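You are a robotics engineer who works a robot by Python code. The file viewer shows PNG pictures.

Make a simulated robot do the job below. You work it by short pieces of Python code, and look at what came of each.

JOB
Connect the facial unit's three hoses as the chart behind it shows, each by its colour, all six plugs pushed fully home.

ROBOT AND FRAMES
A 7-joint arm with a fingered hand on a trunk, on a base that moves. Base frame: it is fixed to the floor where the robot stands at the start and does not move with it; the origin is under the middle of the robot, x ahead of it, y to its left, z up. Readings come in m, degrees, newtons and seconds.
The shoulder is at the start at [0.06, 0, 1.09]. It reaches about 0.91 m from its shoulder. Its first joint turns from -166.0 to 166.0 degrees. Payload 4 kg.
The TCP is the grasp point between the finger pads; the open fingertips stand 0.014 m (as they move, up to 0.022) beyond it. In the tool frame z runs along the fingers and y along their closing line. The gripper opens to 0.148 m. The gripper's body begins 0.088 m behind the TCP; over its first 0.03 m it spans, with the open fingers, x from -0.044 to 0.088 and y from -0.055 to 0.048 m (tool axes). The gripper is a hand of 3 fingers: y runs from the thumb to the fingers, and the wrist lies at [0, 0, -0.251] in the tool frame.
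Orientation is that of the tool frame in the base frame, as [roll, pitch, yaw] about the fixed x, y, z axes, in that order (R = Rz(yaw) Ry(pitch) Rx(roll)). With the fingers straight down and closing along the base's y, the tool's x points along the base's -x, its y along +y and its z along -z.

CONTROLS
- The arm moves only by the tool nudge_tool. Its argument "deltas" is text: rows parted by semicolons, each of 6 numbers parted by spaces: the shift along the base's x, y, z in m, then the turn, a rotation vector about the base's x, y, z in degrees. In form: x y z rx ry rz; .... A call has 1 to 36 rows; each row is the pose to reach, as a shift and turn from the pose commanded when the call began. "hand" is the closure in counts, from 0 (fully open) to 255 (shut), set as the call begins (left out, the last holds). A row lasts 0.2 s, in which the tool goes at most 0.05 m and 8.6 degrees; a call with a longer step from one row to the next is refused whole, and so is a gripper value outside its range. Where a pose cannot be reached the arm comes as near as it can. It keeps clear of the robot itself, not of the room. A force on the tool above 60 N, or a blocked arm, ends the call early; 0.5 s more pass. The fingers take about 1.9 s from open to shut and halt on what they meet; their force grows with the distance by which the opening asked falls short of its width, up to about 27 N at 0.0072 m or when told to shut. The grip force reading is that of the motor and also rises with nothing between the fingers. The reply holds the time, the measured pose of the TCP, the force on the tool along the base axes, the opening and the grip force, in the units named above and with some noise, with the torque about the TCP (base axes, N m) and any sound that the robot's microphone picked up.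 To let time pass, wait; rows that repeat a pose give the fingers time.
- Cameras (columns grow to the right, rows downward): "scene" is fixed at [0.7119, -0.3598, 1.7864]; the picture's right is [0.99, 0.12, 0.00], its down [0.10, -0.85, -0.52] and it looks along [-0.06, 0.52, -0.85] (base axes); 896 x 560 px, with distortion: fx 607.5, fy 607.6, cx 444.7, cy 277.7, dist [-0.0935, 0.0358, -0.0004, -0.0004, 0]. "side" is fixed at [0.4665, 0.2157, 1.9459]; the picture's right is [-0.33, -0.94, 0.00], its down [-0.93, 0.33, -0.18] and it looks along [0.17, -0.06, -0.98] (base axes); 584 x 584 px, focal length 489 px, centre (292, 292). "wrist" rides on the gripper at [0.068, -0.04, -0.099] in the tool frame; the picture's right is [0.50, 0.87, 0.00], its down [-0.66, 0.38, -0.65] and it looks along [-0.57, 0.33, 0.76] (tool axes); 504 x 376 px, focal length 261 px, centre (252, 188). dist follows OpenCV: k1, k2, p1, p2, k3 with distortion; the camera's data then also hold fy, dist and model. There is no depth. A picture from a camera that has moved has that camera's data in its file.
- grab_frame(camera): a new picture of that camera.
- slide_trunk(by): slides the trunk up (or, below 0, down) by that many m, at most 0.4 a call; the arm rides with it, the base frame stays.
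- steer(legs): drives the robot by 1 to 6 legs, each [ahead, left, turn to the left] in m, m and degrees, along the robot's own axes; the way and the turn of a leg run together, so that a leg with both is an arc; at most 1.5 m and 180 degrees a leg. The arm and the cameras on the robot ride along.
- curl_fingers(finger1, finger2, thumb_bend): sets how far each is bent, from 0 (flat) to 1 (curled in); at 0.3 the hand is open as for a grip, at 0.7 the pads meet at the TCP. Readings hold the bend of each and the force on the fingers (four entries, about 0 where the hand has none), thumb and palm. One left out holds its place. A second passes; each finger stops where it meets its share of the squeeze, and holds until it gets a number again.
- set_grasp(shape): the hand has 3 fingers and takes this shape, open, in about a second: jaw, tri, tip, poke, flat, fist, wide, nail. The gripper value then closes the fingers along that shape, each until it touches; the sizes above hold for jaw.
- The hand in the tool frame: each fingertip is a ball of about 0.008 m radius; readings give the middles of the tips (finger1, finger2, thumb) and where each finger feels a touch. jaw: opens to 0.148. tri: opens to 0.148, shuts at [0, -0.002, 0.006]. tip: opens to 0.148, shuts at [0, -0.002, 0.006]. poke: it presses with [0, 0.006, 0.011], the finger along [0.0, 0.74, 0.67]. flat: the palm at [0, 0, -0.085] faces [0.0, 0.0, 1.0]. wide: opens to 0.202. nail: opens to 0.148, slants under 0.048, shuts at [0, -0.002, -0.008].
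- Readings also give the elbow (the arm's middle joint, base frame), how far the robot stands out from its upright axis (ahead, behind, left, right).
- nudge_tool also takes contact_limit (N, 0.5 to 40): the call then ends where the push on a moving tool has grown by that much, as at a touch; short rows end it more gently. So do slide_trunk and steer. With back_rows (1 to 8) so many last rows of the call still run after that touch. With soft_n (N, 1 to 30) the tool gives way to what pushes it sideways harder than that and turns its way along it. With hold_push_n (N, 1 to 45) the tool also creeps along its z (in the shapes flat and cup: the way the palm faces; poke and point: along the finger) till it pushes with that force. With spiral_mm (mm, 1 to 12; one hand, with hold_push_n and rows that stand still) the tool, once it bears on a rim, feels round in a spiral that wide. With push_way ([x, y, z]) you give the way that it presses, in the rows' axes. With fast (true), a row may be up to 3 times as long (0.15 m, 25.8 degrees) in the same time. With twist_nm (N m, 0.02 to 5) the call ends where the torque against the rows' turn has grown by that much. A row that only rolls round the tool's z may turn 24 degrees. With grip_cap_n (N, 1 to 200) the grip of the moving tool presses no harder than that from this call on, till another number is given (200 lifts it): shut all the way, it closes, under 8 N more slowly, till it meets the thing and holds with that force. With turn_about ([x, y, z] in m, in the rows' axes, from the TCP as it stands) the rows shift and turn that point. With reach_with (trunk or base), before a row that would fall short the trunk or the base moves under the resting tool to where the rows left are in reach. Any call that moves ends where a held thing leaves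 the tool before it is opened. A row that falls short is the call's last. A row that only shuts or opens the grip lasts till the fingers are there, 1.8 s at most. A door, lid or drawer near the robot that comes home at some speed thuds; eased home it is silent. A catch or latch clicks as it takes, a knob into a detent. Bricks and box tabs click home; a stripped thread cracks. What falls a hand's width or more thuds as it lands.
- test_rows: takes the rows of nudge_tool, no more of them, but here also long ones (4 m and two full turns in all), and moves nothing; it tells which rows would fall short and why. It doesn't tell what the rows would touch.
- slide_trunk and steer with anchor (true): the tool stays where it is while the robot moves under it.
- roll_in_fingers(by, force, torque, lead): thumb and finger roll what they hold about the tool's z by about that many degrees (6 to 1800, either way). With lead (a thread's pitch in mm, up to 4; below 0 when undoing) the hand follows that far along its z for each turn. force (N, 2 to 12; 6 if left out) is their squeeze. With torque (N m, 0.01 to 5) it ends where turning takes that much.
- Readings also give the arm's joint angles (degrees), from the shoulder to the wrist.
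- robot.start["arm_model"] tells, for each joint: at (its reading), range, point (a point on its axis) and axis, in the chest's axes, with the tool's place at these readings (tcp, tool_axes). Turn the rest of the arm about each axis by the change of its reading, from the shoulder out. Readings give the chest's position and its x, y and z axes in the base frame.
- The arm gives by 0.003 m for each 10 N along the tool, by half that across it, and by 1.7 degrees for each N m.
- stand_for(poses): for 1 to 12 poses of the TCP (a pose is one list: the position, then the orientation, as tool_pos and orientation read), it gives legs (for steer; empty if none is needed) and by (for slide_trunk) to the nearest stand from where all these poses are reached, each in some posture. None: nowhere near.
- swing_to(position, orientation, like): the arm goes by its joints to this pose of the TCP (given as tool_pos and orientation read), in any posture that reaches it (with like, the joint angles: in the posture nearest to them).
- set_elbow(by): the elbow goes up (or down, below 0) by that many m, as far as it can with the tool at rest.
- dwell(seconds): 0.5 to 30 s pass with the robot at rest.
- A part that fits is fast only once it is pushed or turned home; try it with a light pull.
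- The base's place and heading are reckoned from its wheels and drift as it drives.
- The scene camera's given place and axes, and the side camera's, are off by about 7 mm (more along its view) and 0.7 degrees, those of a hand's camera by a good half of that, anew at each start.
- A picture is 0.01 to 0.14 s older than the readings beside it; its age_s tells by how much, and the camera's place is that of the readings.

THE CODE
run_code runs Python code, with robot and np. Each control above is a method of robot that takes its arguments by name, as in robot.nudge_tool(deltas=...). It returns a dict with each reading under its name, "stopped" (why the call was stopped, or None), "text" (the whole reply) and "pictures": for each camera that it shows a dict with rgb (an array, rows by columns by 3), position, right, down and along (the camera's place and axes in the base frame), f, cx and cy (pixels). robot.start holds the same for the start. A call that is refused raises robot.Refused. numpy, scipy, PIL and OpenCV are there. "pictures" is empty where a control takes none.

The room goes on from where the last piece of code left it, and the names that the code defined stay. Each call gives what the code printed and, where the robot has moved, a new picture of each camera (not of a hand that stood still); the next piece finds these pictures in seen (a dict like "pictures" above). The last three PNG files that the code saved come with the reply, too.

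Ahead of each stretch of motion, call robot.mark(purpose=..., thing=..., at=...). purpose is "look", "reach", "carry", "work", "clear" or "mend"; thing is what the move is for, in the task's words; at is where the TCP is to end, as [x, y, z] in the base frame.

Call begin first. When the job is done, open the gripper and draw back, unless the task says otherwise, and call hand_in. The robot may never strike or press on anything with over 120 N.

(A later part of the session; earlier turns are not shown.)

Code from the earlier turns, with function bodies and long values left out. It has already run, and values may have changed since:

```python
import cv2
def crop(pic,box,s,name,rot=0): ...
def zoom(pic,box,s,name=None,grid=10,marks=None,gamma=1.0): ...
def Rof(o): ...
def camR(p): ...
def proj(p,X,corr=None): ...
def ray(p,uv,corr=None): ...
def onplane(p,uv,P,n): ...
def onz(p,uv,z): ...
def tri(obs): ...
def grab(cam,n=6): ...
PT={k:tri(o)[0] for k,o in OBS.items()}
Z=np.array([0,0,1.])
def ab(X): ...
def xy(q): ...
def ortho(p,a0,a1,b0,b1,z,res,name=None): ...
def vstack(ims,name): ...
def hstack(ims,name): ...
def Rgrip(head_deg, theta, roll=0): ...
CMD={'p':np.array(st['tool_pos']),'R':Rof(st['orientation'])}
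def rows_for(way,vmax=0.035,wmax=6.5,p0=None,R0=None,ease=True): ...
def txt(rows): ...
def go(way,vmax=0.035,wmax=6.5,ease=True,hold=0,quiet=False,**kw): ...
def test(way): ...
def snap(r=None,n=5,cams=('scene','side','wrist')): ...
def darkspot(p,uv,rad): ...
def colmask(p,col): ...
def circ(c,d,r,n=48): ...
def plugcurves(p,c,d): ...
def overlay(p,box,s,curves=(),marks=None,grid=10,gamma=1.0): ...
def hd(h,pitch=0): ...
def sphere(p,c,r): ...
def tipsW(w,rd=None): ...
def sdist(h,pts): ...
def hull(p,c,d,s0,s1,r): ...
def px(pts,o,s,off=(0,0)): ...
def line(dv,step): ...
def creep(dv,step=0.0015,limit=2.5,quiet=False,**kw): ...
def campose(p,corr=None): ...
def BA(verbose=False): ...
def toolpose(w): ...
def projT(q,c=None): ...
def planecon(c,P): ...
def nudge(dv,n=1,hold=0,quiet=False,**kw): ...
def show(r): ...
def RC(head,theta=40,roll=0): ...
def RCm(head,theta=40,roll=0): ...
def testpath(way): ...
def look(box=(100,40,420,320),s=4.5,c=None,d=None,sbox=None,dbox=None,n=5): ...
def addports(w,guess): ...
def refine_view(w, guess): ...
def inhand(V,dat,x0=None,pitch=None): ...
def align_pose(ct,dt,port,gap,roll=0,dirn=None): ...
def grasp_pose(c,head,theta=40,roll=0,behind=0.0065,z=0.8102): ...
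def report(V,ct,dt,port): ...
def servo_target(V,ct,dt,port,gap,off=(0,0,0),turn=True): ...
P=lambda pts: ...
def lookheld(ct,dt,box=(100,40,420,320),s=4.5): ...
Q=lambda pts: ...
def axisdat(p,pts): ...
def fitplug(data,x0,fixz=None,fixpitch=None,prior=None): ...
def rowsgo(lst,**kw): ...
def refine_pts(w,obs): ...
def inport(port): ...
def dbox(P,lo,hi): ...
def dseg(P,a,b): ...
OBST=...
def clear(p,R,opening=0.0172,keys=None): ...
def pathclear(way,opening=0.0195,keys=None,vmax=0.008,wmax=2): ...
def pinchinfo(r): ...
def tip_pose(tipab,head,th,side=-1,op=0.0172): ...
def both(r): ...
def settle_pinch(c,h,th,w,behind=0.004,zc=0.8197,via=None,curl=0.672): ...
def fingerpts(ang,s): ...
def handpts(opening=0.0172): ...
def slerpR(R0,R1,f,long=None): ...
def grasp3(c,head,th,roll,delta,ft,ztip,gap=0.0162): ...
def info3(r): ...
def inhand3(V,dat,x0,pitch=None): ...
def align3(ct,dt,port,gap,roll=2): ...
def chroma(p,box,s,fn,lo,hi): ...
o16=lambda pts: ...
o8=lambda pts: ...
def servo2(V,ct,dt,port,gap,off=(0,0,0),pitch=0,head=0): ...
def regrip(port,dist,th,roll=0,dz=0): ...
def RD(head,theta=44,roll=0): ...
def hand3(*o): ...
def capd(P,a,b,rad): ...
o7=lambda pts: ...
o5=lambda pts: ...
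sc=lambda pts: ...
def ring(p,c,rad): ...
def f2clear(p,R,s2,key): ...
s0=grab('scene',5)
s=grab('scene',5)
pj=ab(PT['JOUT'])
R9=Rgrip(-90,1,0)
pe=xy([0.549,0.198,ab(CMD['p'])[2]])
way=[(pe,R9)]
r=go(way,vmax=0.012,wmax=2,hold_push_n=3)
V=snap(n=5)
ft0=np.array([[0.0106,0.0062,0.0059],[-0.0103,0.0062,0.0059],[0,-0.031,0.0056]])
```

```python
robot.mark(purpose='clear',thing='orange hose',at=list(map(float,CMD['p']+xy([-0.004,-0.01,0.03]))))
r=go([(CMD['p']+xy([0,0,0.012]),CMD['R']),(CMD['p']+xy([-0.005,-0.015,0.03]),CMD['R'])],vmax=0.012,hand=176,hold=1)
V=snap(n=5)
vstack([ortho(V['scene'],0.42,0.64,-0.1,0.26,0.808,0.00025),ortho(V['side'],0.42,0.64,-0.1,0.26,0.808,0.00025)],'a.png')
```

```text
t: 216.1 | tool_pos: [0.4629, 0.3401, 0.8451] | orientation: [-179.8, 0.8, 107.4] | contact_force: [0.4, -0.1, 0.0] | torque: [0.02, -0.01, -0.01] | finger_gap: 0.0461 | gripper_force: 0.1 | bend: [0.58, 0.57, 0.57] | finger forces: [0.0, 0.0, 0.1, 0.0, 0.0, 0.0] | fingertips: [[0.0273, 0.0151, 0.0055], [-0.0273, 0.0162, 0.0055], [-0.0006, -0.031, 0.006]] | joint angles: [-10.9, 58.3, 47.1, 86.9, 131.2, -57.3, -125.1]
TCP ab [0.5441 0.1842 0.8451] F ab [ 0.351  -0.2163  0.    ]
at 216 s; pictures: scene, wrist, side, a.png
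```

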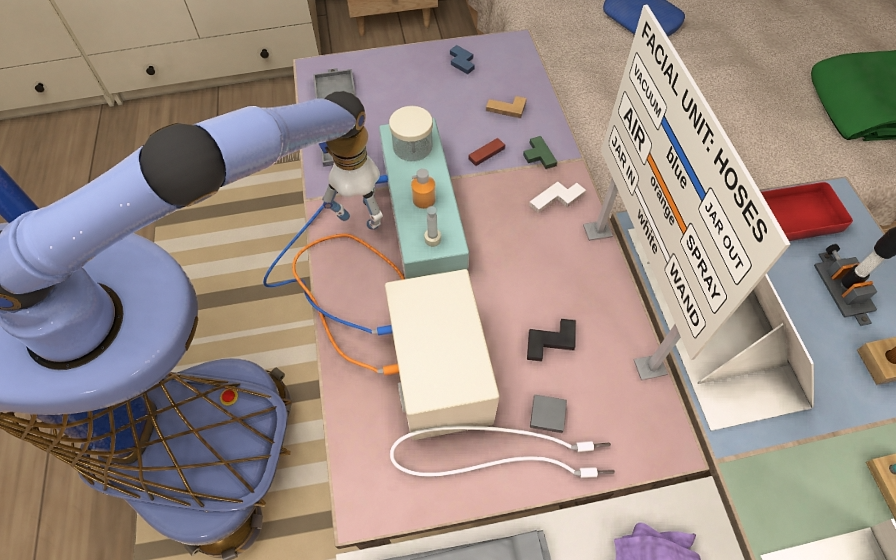

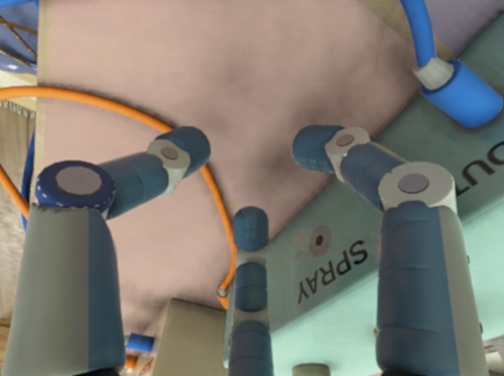

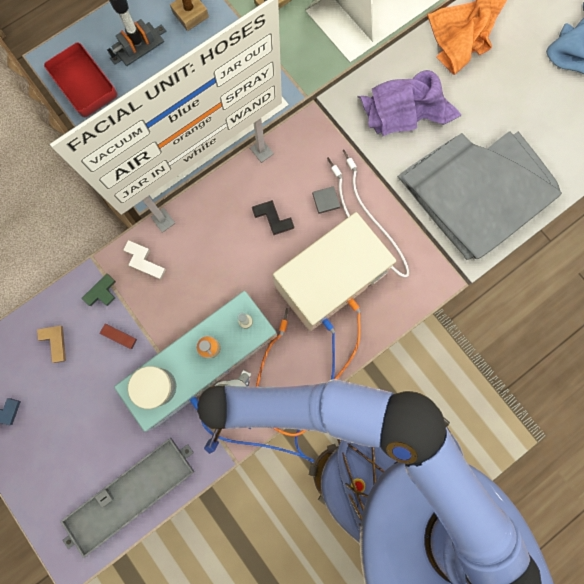

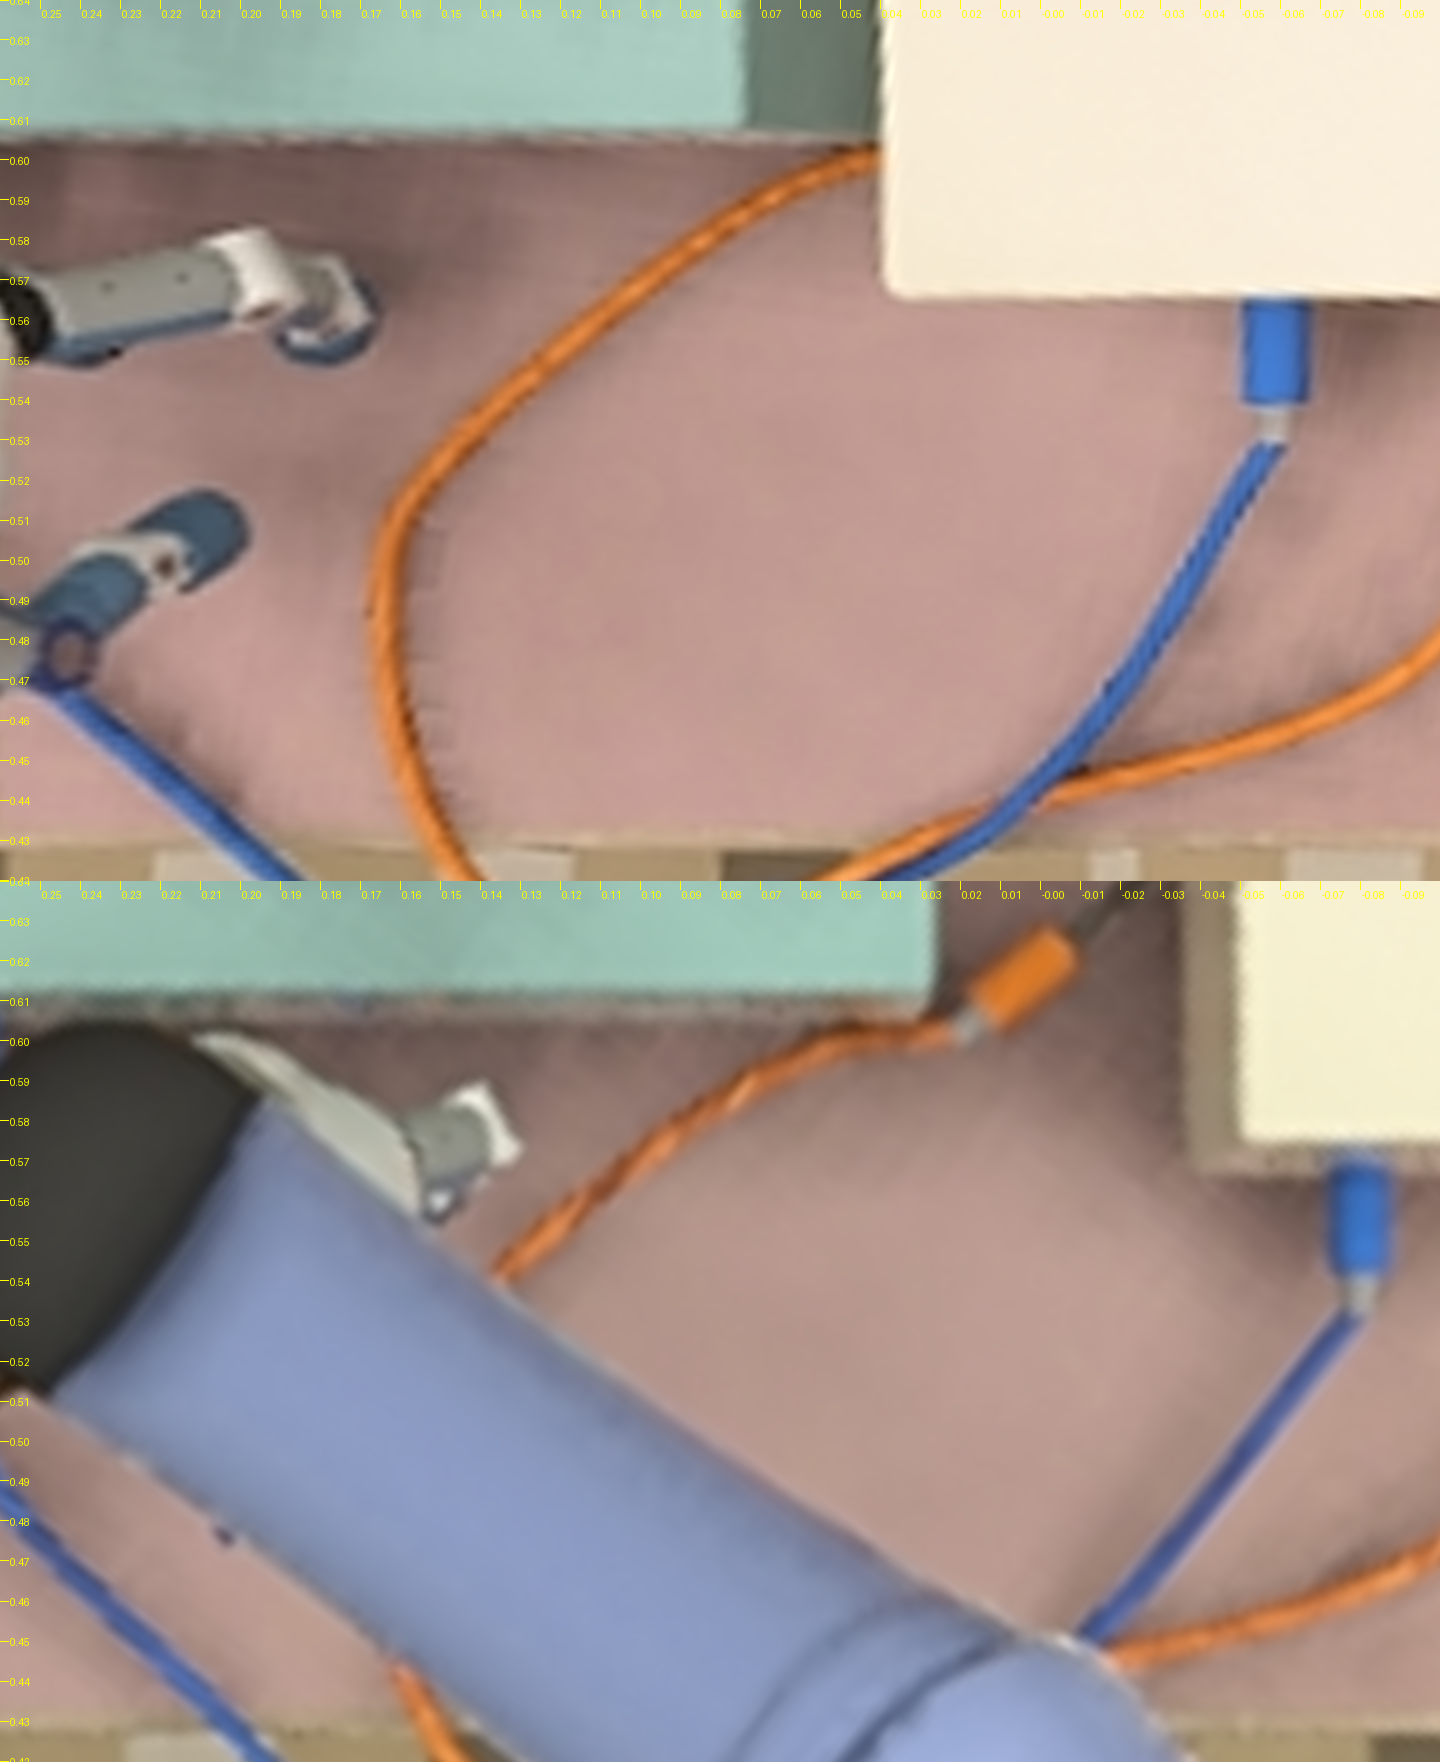

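```python
def hosepts(p,a0,a1,b0,b1,z=0.804,col='orange'):
    aa=np.arange(a0,a1,0.0005); bb=np.arange(b0,b1,0.0005)
    G=np.stack(list(np.meshgrid(aa,bb,indexing='ij'))+[np.full((len(aa),len(bb)),z)],-1)
    uv=proj(p,xy(G)).astype(np.float32); im=cv2.remap(p['rgbf'].astype(np.float32),uv[...,0],uv[...,1],cv2.INTER_LINEAR)
    m=(im[...,0]-im[...,2])/(im[...,0]+1)
    return G[m>0.55][:,:2]
H=hosepts(V['scene'],0.555,0.595,0.065,0.12); mu=H.mean(0); e=np.linalg.svd(H-mu)[2][0]; e*=np.sign(e[0]); print(mu,np.degrees(np.arctan2(e[1],e[0])))
Ph=mu+e*(0.574-mu[0])/e[0]; print(Ph)
Rh=RD(-52,30); off=Rh@np.array([0.866*0.0047,-0.5*0.0047,0.006])
pg=xy([Ph[0],Ph[1],0.8105])-off; print(ab(pg),clear(pg,Rh,(0.0095,0.0095),['unit','teal','tops','table','jout']))
p0=CMD['p'].copy(); R0=CMD['R'].copy()
way=[(xy([0.545,0.135,0.848]),slerpR(R0,Rh,0.7)),(pg+Z*0.012,Rh)]
print(testpath(way),pathclear(way,(0.025,0.025),['unit','teal','tops','table','jout']))
pe=xy([0.447,0.135,ab(pg)[2]]); Re=RD(-30,30)
print(testpath(way+[(pg,Rh),(pe,Re)]))
ortho(V['side'],0.25,0.66,-0.25,0.33,0.804,0.0005,'a.png')
```

```text
[0.5753 0.0928] -54.31138111576736
[0.574  0.0947]
[0.5747 0.0938 0.818 ] {'unit': 105.3, 'teal': 5.2, 'tops': 30.2, 'table': 1.5, 'jout': 83.2}
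every row is in reach {'unit': 97.7, 'teal': 1.0, 'tops': 26.5, 'table': 9.6, 'jout': 39.5}
every row is in reach
at 216 s; pictures: scene, wrist, side, a.png
```

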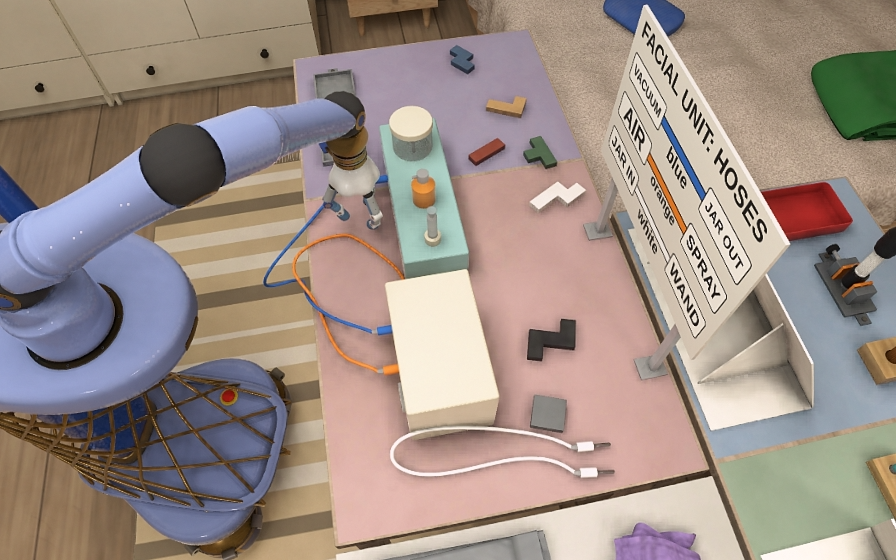

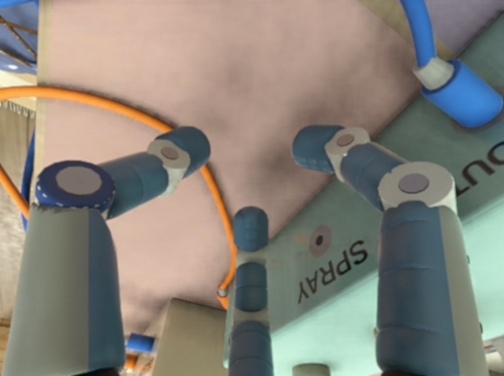

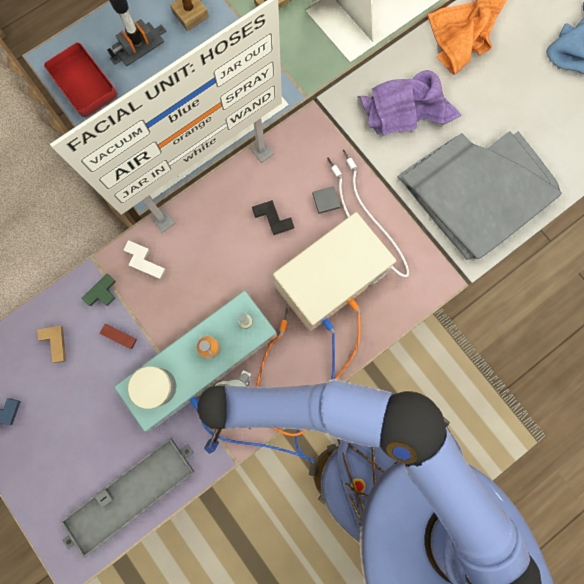

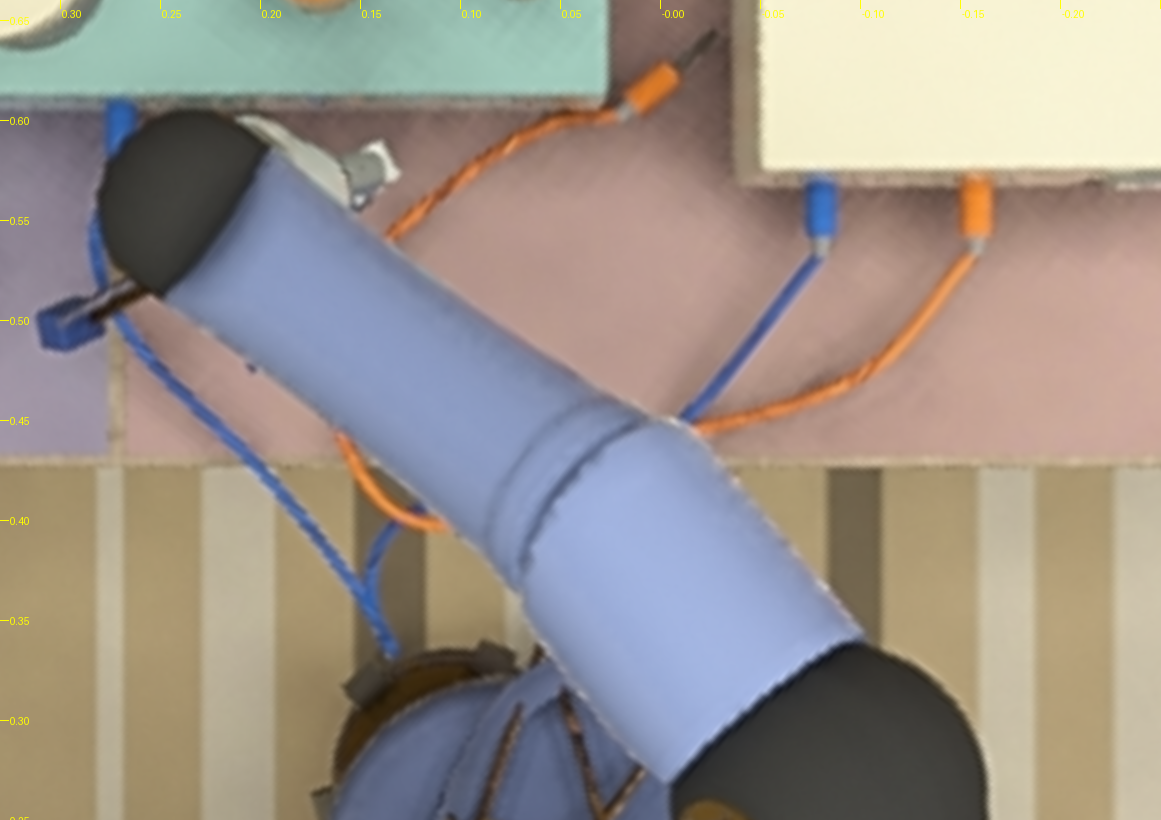

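```python
Ph=mu+e*(0.570-mu[0])/e[0]
pg=xy([Ph[0],Ph[1],0.8105])-off
way=[(xy([0.541,0.138,0.848]),slerpR(R0,Rh,0.7)),(pg+Z*0.010,Rh)]
print(pathclear(way,(0.016,0.016),['unit','teal','tops','table','jout']))
robot.mark(purpose='mend',thing='orange hose, to draw its plug out of the gap',at=list(map(float,pg)))
r=go(way,vmax=0.016,wmax=5,hand=250,hold=1)
V=snap(n=4); w=V['wrist']; T_,R_=toolpose(w); print('TCP cam',ab(T_)); ft=np.array(r['fingertips'])
mid=T_+R_@(ft[0]+ft[2])/2; print('mid',ab(mid))
foot=mid.copy(); foot[2]=0.804
zoom(w,(150,60,350,260),5,'a.png',marks=[proj(w,foot)],gamma=0.8)
```

```text
{'unit': 108.5, 'teal': 9.1, 'tops': 32.6, 'table': 9.8, 'jout': 46.4}
t: 218.8 | tool_pos: [0.5147, 0.2695, 0.8259] | orientation: [163.7, 25.6, 111.9] | contact_force: [0.0, -1.0, 0.2] | torque: [-0.02, 0.0, 0.0] | finger_gap: 0.0021 | gripper_force: 0.1 | bend: [0.69, 0.7, 0.7] | finger forces: [0.1, 0.1, 0.0, 0.0, 0.1, 0.1] | fingertips: [[0.0073, 0.0049, 0.0057], [-0.0079, 0.0045, 0.0056], [0.0004, -0.0083, 0.0056]] | joint angles: [-22.0, 53.5, 30.4, 97.4, 105.4, -55.5, -108.0]
TCP ab [0.5721 0.1013 0.8259] F ab [-0.3024 -0.9532  0.2   ]
TCP cam [0.5702 0.0998 0.827 ]
mid [0.5701 0.1007 0.82  ]
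at 219 s; pictures: scene, wrist, side, a.png
```

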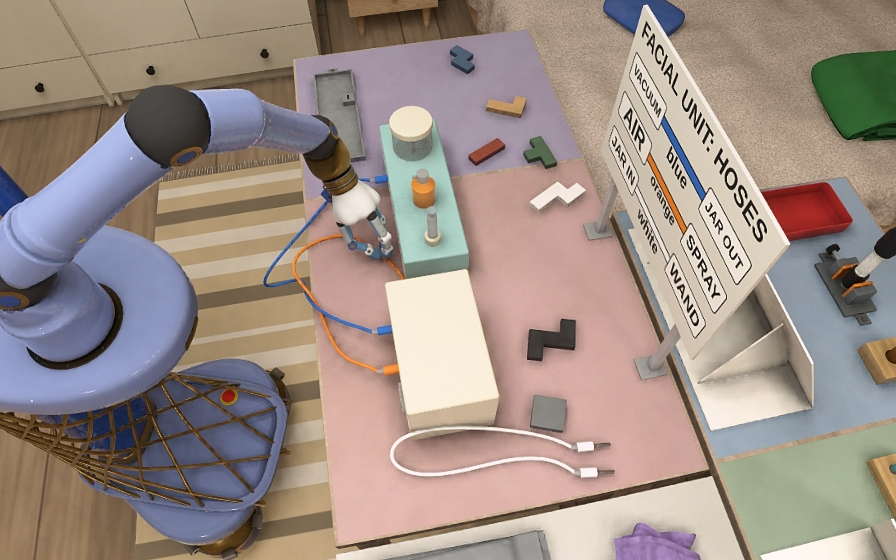

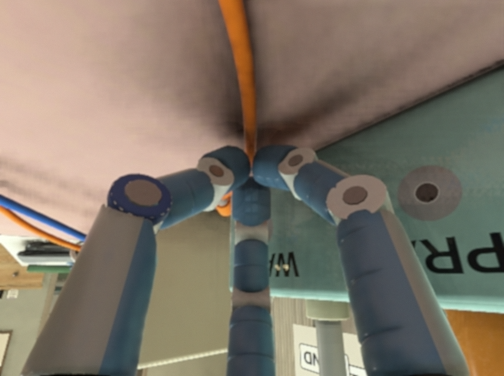

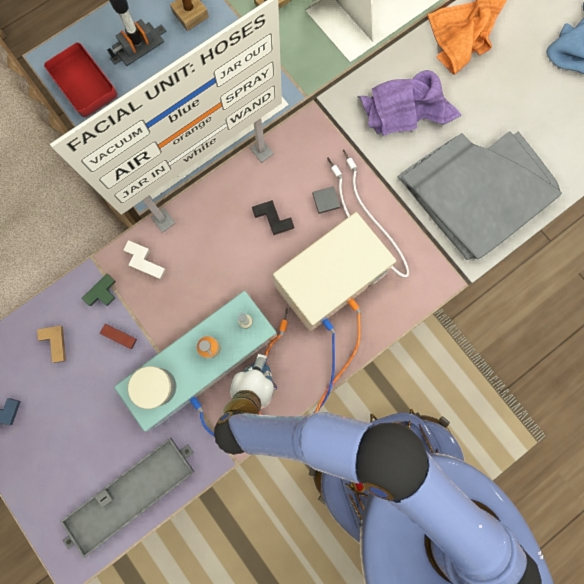

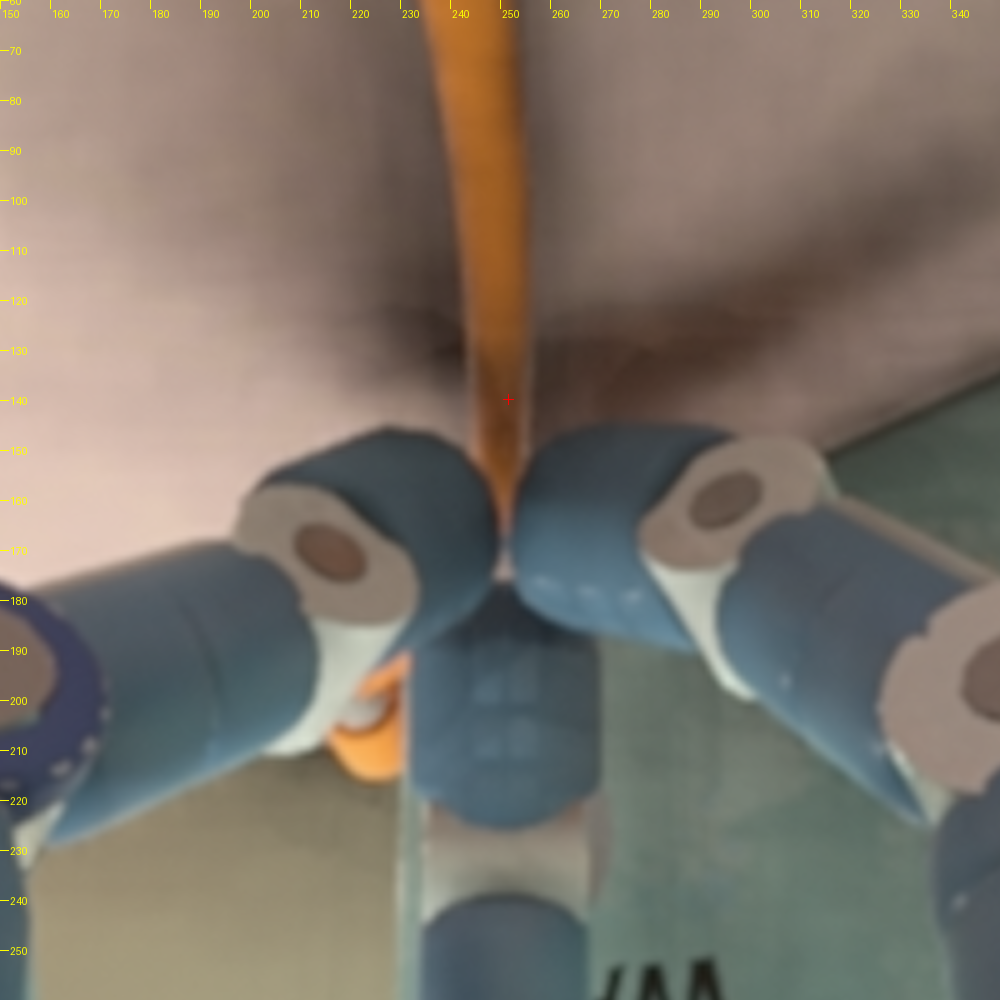

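```python
uv=darkspot(w,proj(w,PT['SPRAY']),13); print('SPRAY',uv,uv-proj(w,PT['SPRAY'])); wS1,uvS1=w,uv
r=rowsgo([(0,0,-4),(0,0,-7),(0,0,-9),(0,0,-10),(0,0,-10),(0,0,-10)])
info3(r)
w=grab('wrist',3); print(ab(toolpose(w)[0]))
zoom(w,(150,60,350,260),5,'a.png',gamma=0.8)
```

```text
SPRAY [426.4412 192.6034] [-8.9577  2.9103]
t: 220.1 | tool_pos: [0.5143, 0.2688, 0.818] | orientation: [163.6, 25.6, 112.0] | contact_force: [0.7, 0.0, 1.5] | mean force: [0.38, -0.2, 1.08] | torque: [-0.02, 0.0, 0.0] | finger_gap: 0.0032 | gripper_force: 0.1 | bend: [0.69, 0.7, 0.69] | finger forces: [0.1, 0.0, 0.1, 0.0, 0.5, 0.0] | fingertips: [[0.0073, 0.0049, 0.0057], [-0.0079, 0.0045, 0.0056], [0.0004, -0.0083, 0.0056]] | touch: [-, -, [0.0038, -0.0099, 0.0142]] | joint angles: [-22.4, 54.6, 29.9, 97.2, 104.5, -55.1, -107.1]
TCP ab [0.5715 0.1007 0.818 ] F ab [ 0.3017 -0.3055  1.08  ]
0 tip [0.5774 0.106  0.8112] no touch
1 tip [0.5781 0.0923 0.8177] no touch
2 tip [0.5654 0.0973 0.8109] touch [0.5663 0.0966 0.8016] touch-tip tool [ 3.4 -1.6  8.6] up -9.3
[0.5701 0.1009 0.8178]
at 220 s; pictures: scene, wrist, side, a.png
```

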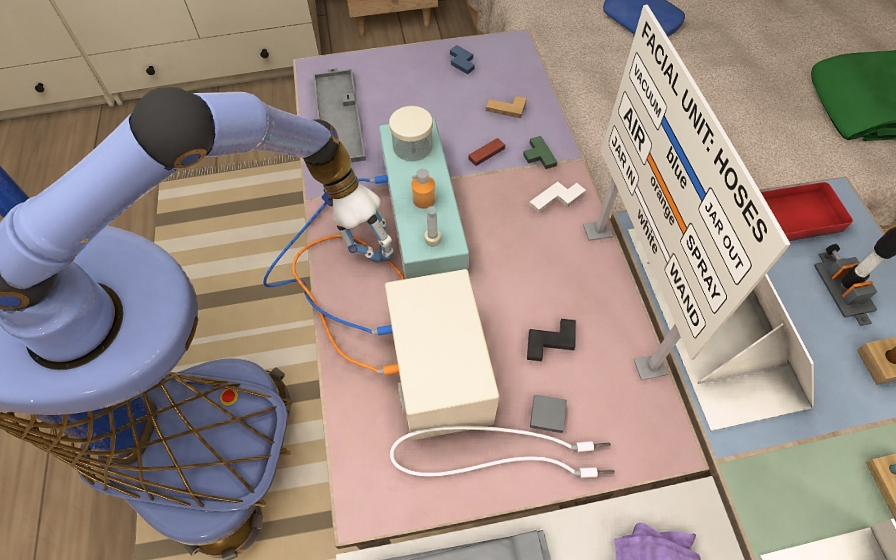

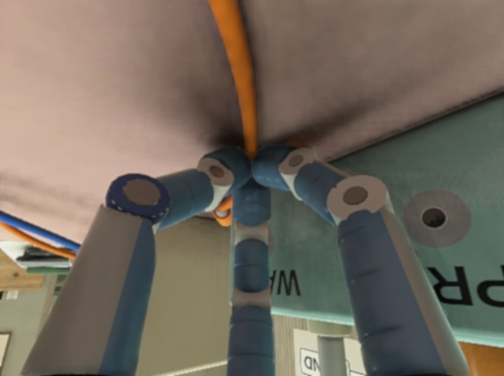

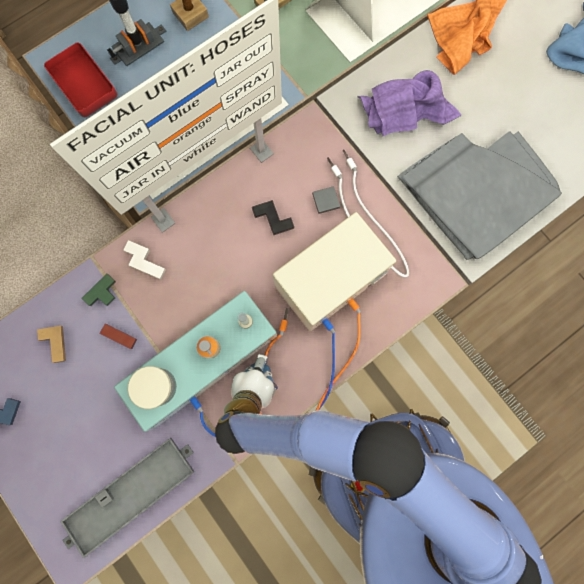

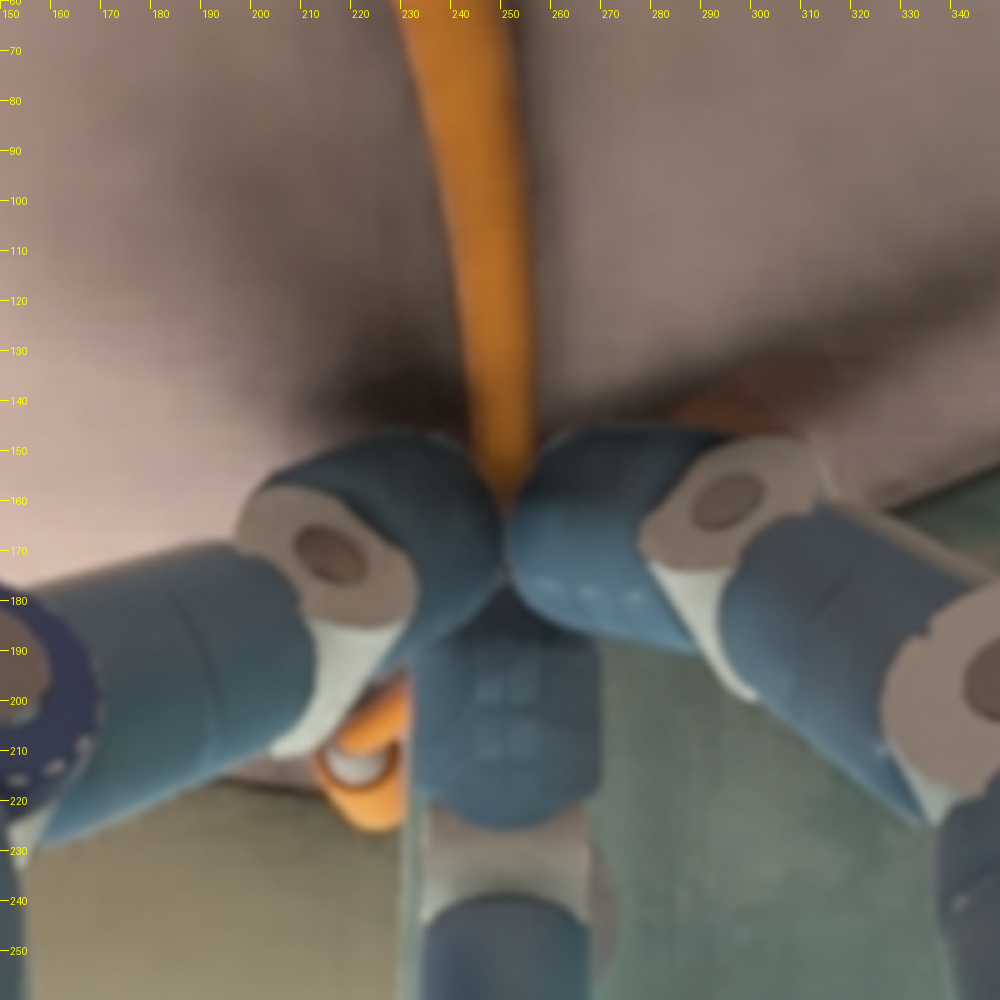

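```python
w=grab('wrist',4); uv=darkspot(w,(433,216),13); print('SPRAY',uv,uv-proj(w,PT['SPRAY'])); wS2,uvS2=w,uv
pe=xy([0.462,0.135,ab(CMD['p'])[2]])
robot.mark(purpose='mend',thing='orange hose, to draw its plug out of the gap',at=list(map(float,pe)))
p1=CMD['p']+xy([-0.026,0.014,-0.0003]); R1=RD(-48,20)
print(pathclear([(p1,R1)],(0.0085,0.0085),['teal']))
r=go([(p1,R1)],vmax=0.006,wmax=2.5,hold_push_n=2.5,push_way=[0,0,-1]); info3(r)
V=snap(n=4)
ortho(V['side'],0.35,0.66,-0.15,0.28,0.806,0.0004,'a.png')
```

```text
SPRAY [434.0727 218.5384] [-3.6927  2.9089]
{'teal': 12.6}
t: 221.9 | tool_pos: [0.4861, 0.2742, 0.8174] | orientation: [169.3, 17.1, 118.0] | contact_force: [1.2, -0.6, 4.4] | torque: [-0.01, 0.03, 0.03] | finger_gap: 0.0026 | gripper_force: 0.0 | bend: [0.69, 0.69, 0.69] | finger forces: [0.0, 0.1, 0.0, 0.1, 3.9, 0.1] | fingertips: [[0.0073, 0.0049, 0.0057], [-0.0079, 0.0045, 0.0056], [0.0004, -0.0083, 0.0056]] | touch: [-, -, [0.005, -0.0103, 0.015]] | joint angles: [-15.7, 52.5, 35.5, 101.5, 109.5, -49.5, -115.3]
TCP ab [0.5463 0.1144 0.8174] F ab [ 0.9624 -0.9348  4.4   ]
0 tip [0.551  0.1209 0.8108] no touch
1 tip [0.5532 0.1066 0.8153] no touch
2 tip [0.5396 0.1114 0.8106] touch [0.5391 0.1129 0.8   ] touch-tip tool [ 4.6 -2.   9.4] up -10.5
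at 222 s; pictures: scene, wrist, side, a.png
```

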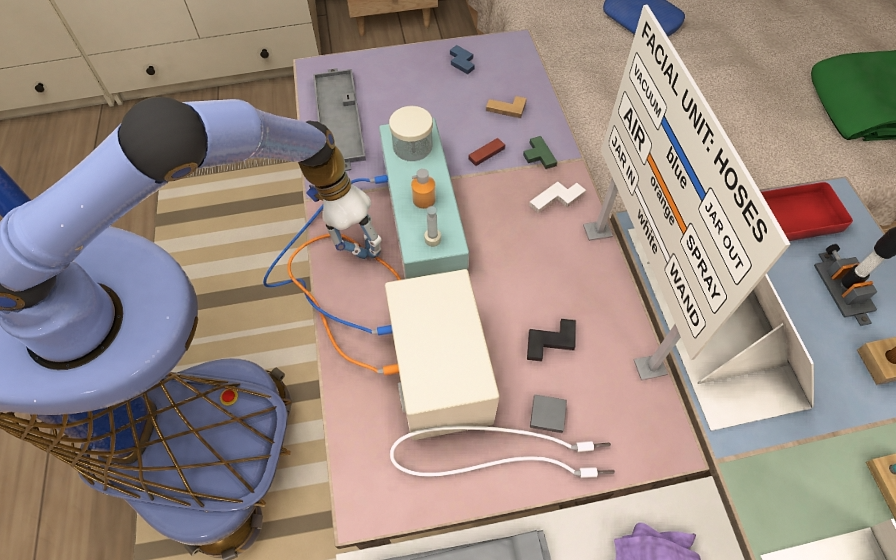

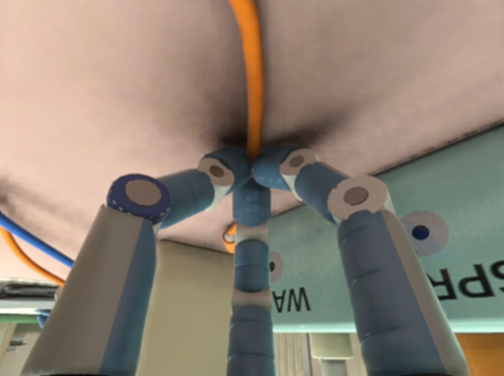

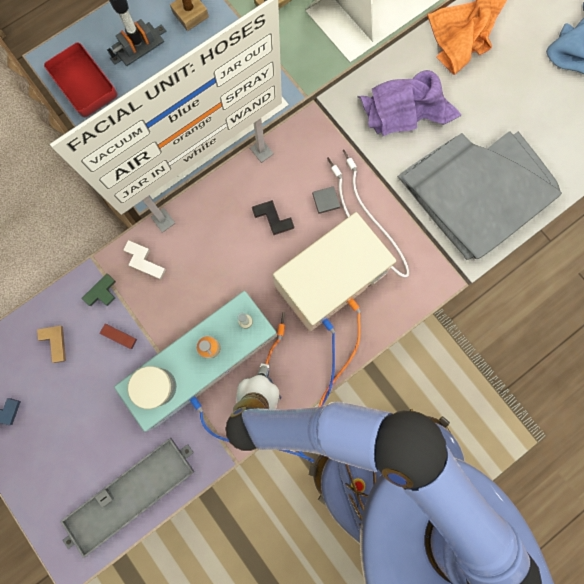

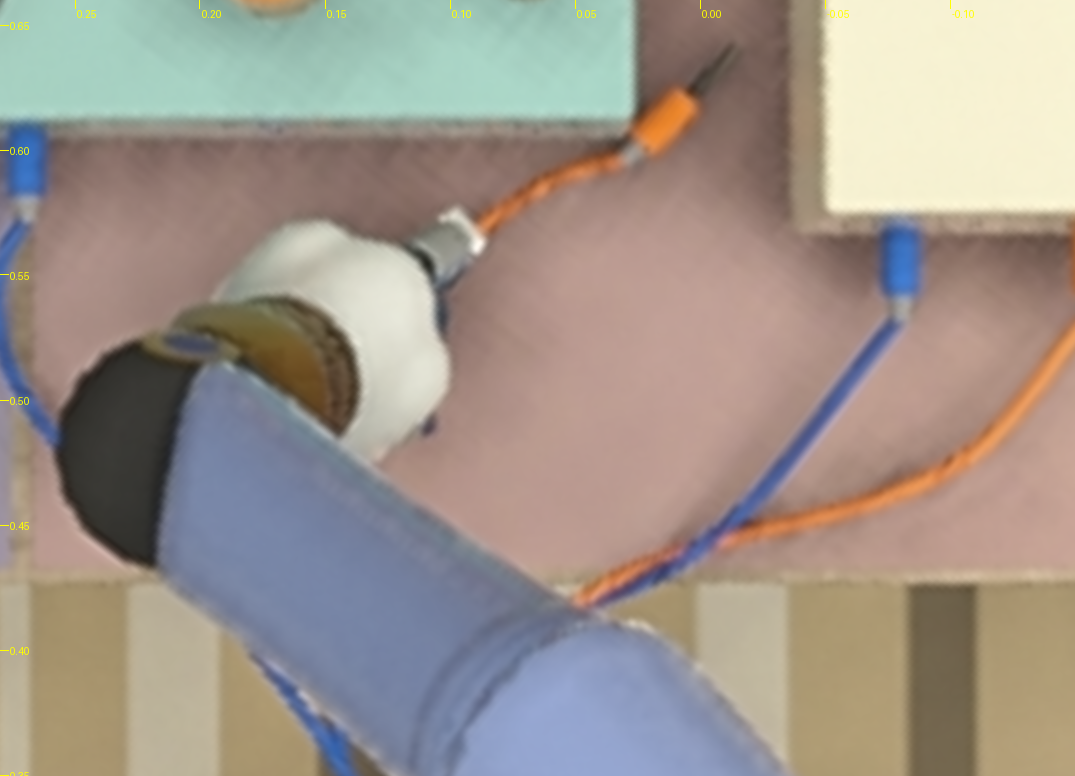

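```python
w=V['wrist']; uv=darkspot(w,(421,232),10); print('SPRAY',uv,uv-proj(w,PT['SPRAY'])); wS3,uvS3=w,uv
p0=CMD['p'].copy(); z0=ab(p0)[2]
way=[(xy([0.541,0.114,z0-0.0005]),RD(-50,8)),(xy([0.530,0.112,z0-0.001]),RD(-50,1)),(xy([0.505,0.106,z0-0.001]),RD(-46,1))]
print(pathclear(way,(0.0085,0.0085),['teal']),testpath(way+[(xy([0.452,0.10,z0]),RD(-35,1))]))
r=go(way,vmax=0.006,wmax=4,hold_push_n=3,push_way=[0,0,-1],hand=255); info3(r)
V=snap(n=4)
vstack([ortho(V['side'],0.35,0.66,-0.15,0.28,0.806,0.0004),ortho(V['scene'],0.35,0.66,-0.15,0.28,0.806,0.0004)],'a.png')
```

```text
SPRAY [419.8744 232.2634] [-2.3259  2.9507]
{'teal': 24.8} every row is in reach
t: 224.8 | tool_pos: [0.4489, 0.2539, 0.8212] | orientation: [179.7, 0.8, 121.6] | contact_force: [2.1, 1.2, 3.3] | torque: [0.01, -0.06, 0.02] | finger_gap: 0.0 | gripper_force: 26.7 | bend: [0.71, 0.7, 0.7] | finger forces: [0.0, 0.0, 0.0, 0.0, 0.0, 0.1] | fingertips: [[0.0015, 0.0067, 0.0067], [-0.005, 0.0047, 0.0079], [-0.0003, -0.0007, 0.0048]] | joint angles: [1.4, 54.5, 47.9, 104.2, 124.2, -48.0, -136.2]
TCP ab [0.5047 0.1063 0.8212] F ab [2.3645 0.5089 3.3   ]
0 tip [0.5109 0.1093 0.8145] no touch
1 tip [0.5105 0.1025 0.8134] no touch
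2 tip [0.5041 0.1058 0.8164] no touch
at 228 s; pictures: scene, wrist, side, a.png
```

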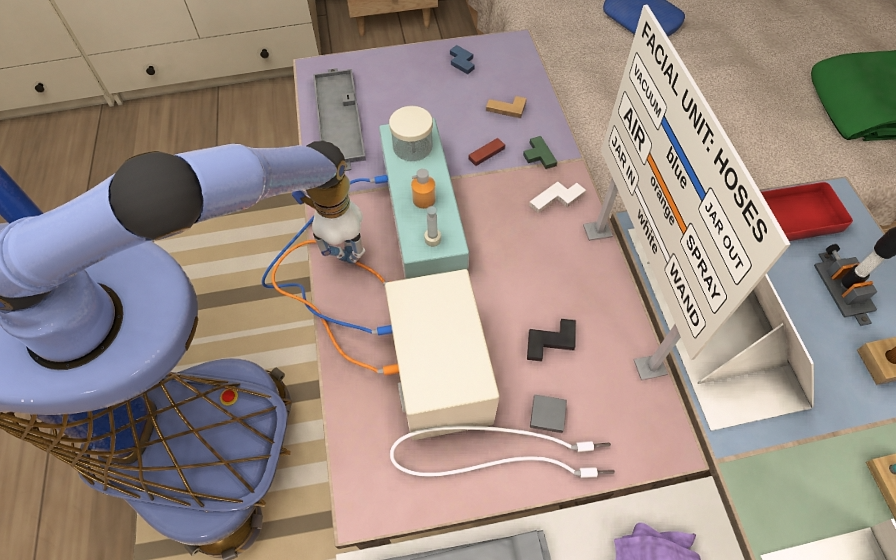

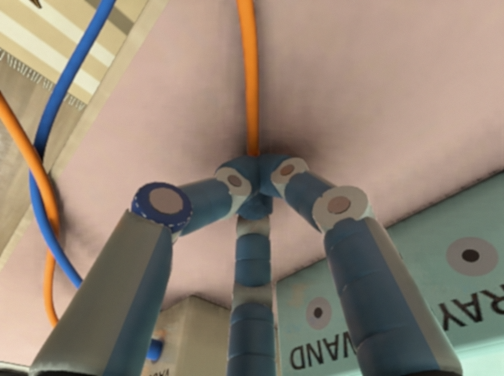

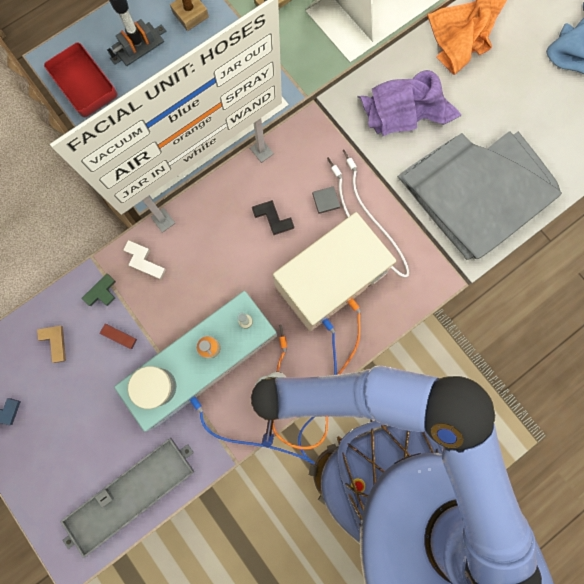

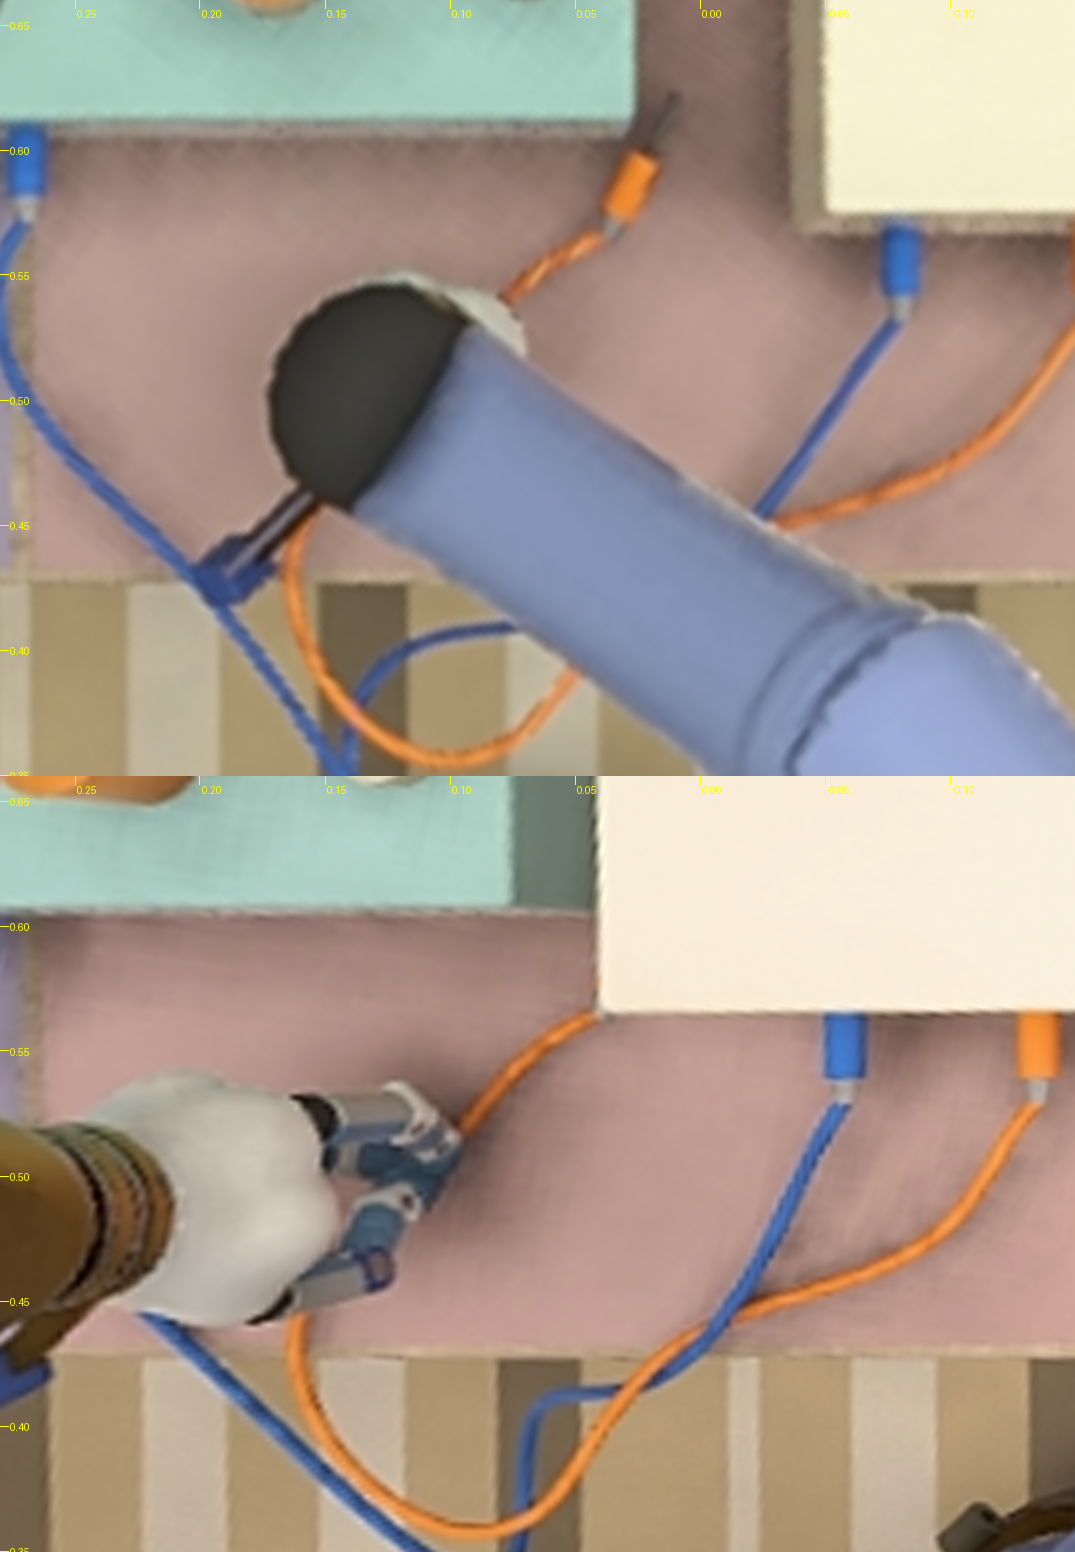

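```python
wS4=V['wrist']; z0=ab(CMD['p'])[2]
way=[(xy([0.449,0.108,z0]),RD(-40,1))]
r=go(way,vmax=0.007,wmax=4,hold_push_n=3,push_way=[0,0,-1]); info3(r)
V=snap(n=4)
vstack([ortho(V['side'],0.30,0.64,-0.15,0.28,0.806,0.0004),ortho(V['scene'],0.30,0.64,-0.15,0.28,0.806,0.0004)],'a.png')
```

```text
t: 232.9 | tool_pos: [0.3958, 0.2403, 0.8211] | orientation: [179.0, 0.8, 127.4] | contact_force: [1.9, 0.6, 3.2] | torque: [0.0, -0.1, 0.0] | finger_gap: 0.0 | gripper_force: 26.7 | bend: [0.71, 0.7, 0.7] | finger forces: [0.0, 0.0, 0.0, 0.0, 0.1, 0.0] | fingertips: [[0.0015, 0.0067, 0.0067], [-0.005, 0.0047, 0.0079], [-0.0003, -0.0007, 0.0048]] | joint angles: [3.0, 49.4, 48.7, 116.9, 119.9, -42.1, -132.5]
TCP ab [0.4499 0.1094 0.8211] F ab [ 1.9925 -0.0026  3.2   ]
0 tip [0.4559 0.113  0.8145] no touch
1 tip [0.4562 0.1062 0.8134] no touch
2 tip [0.4495 0.1088 0.8163] no touch
at 237 s; pictures: scene, wrist, side, a.png
```

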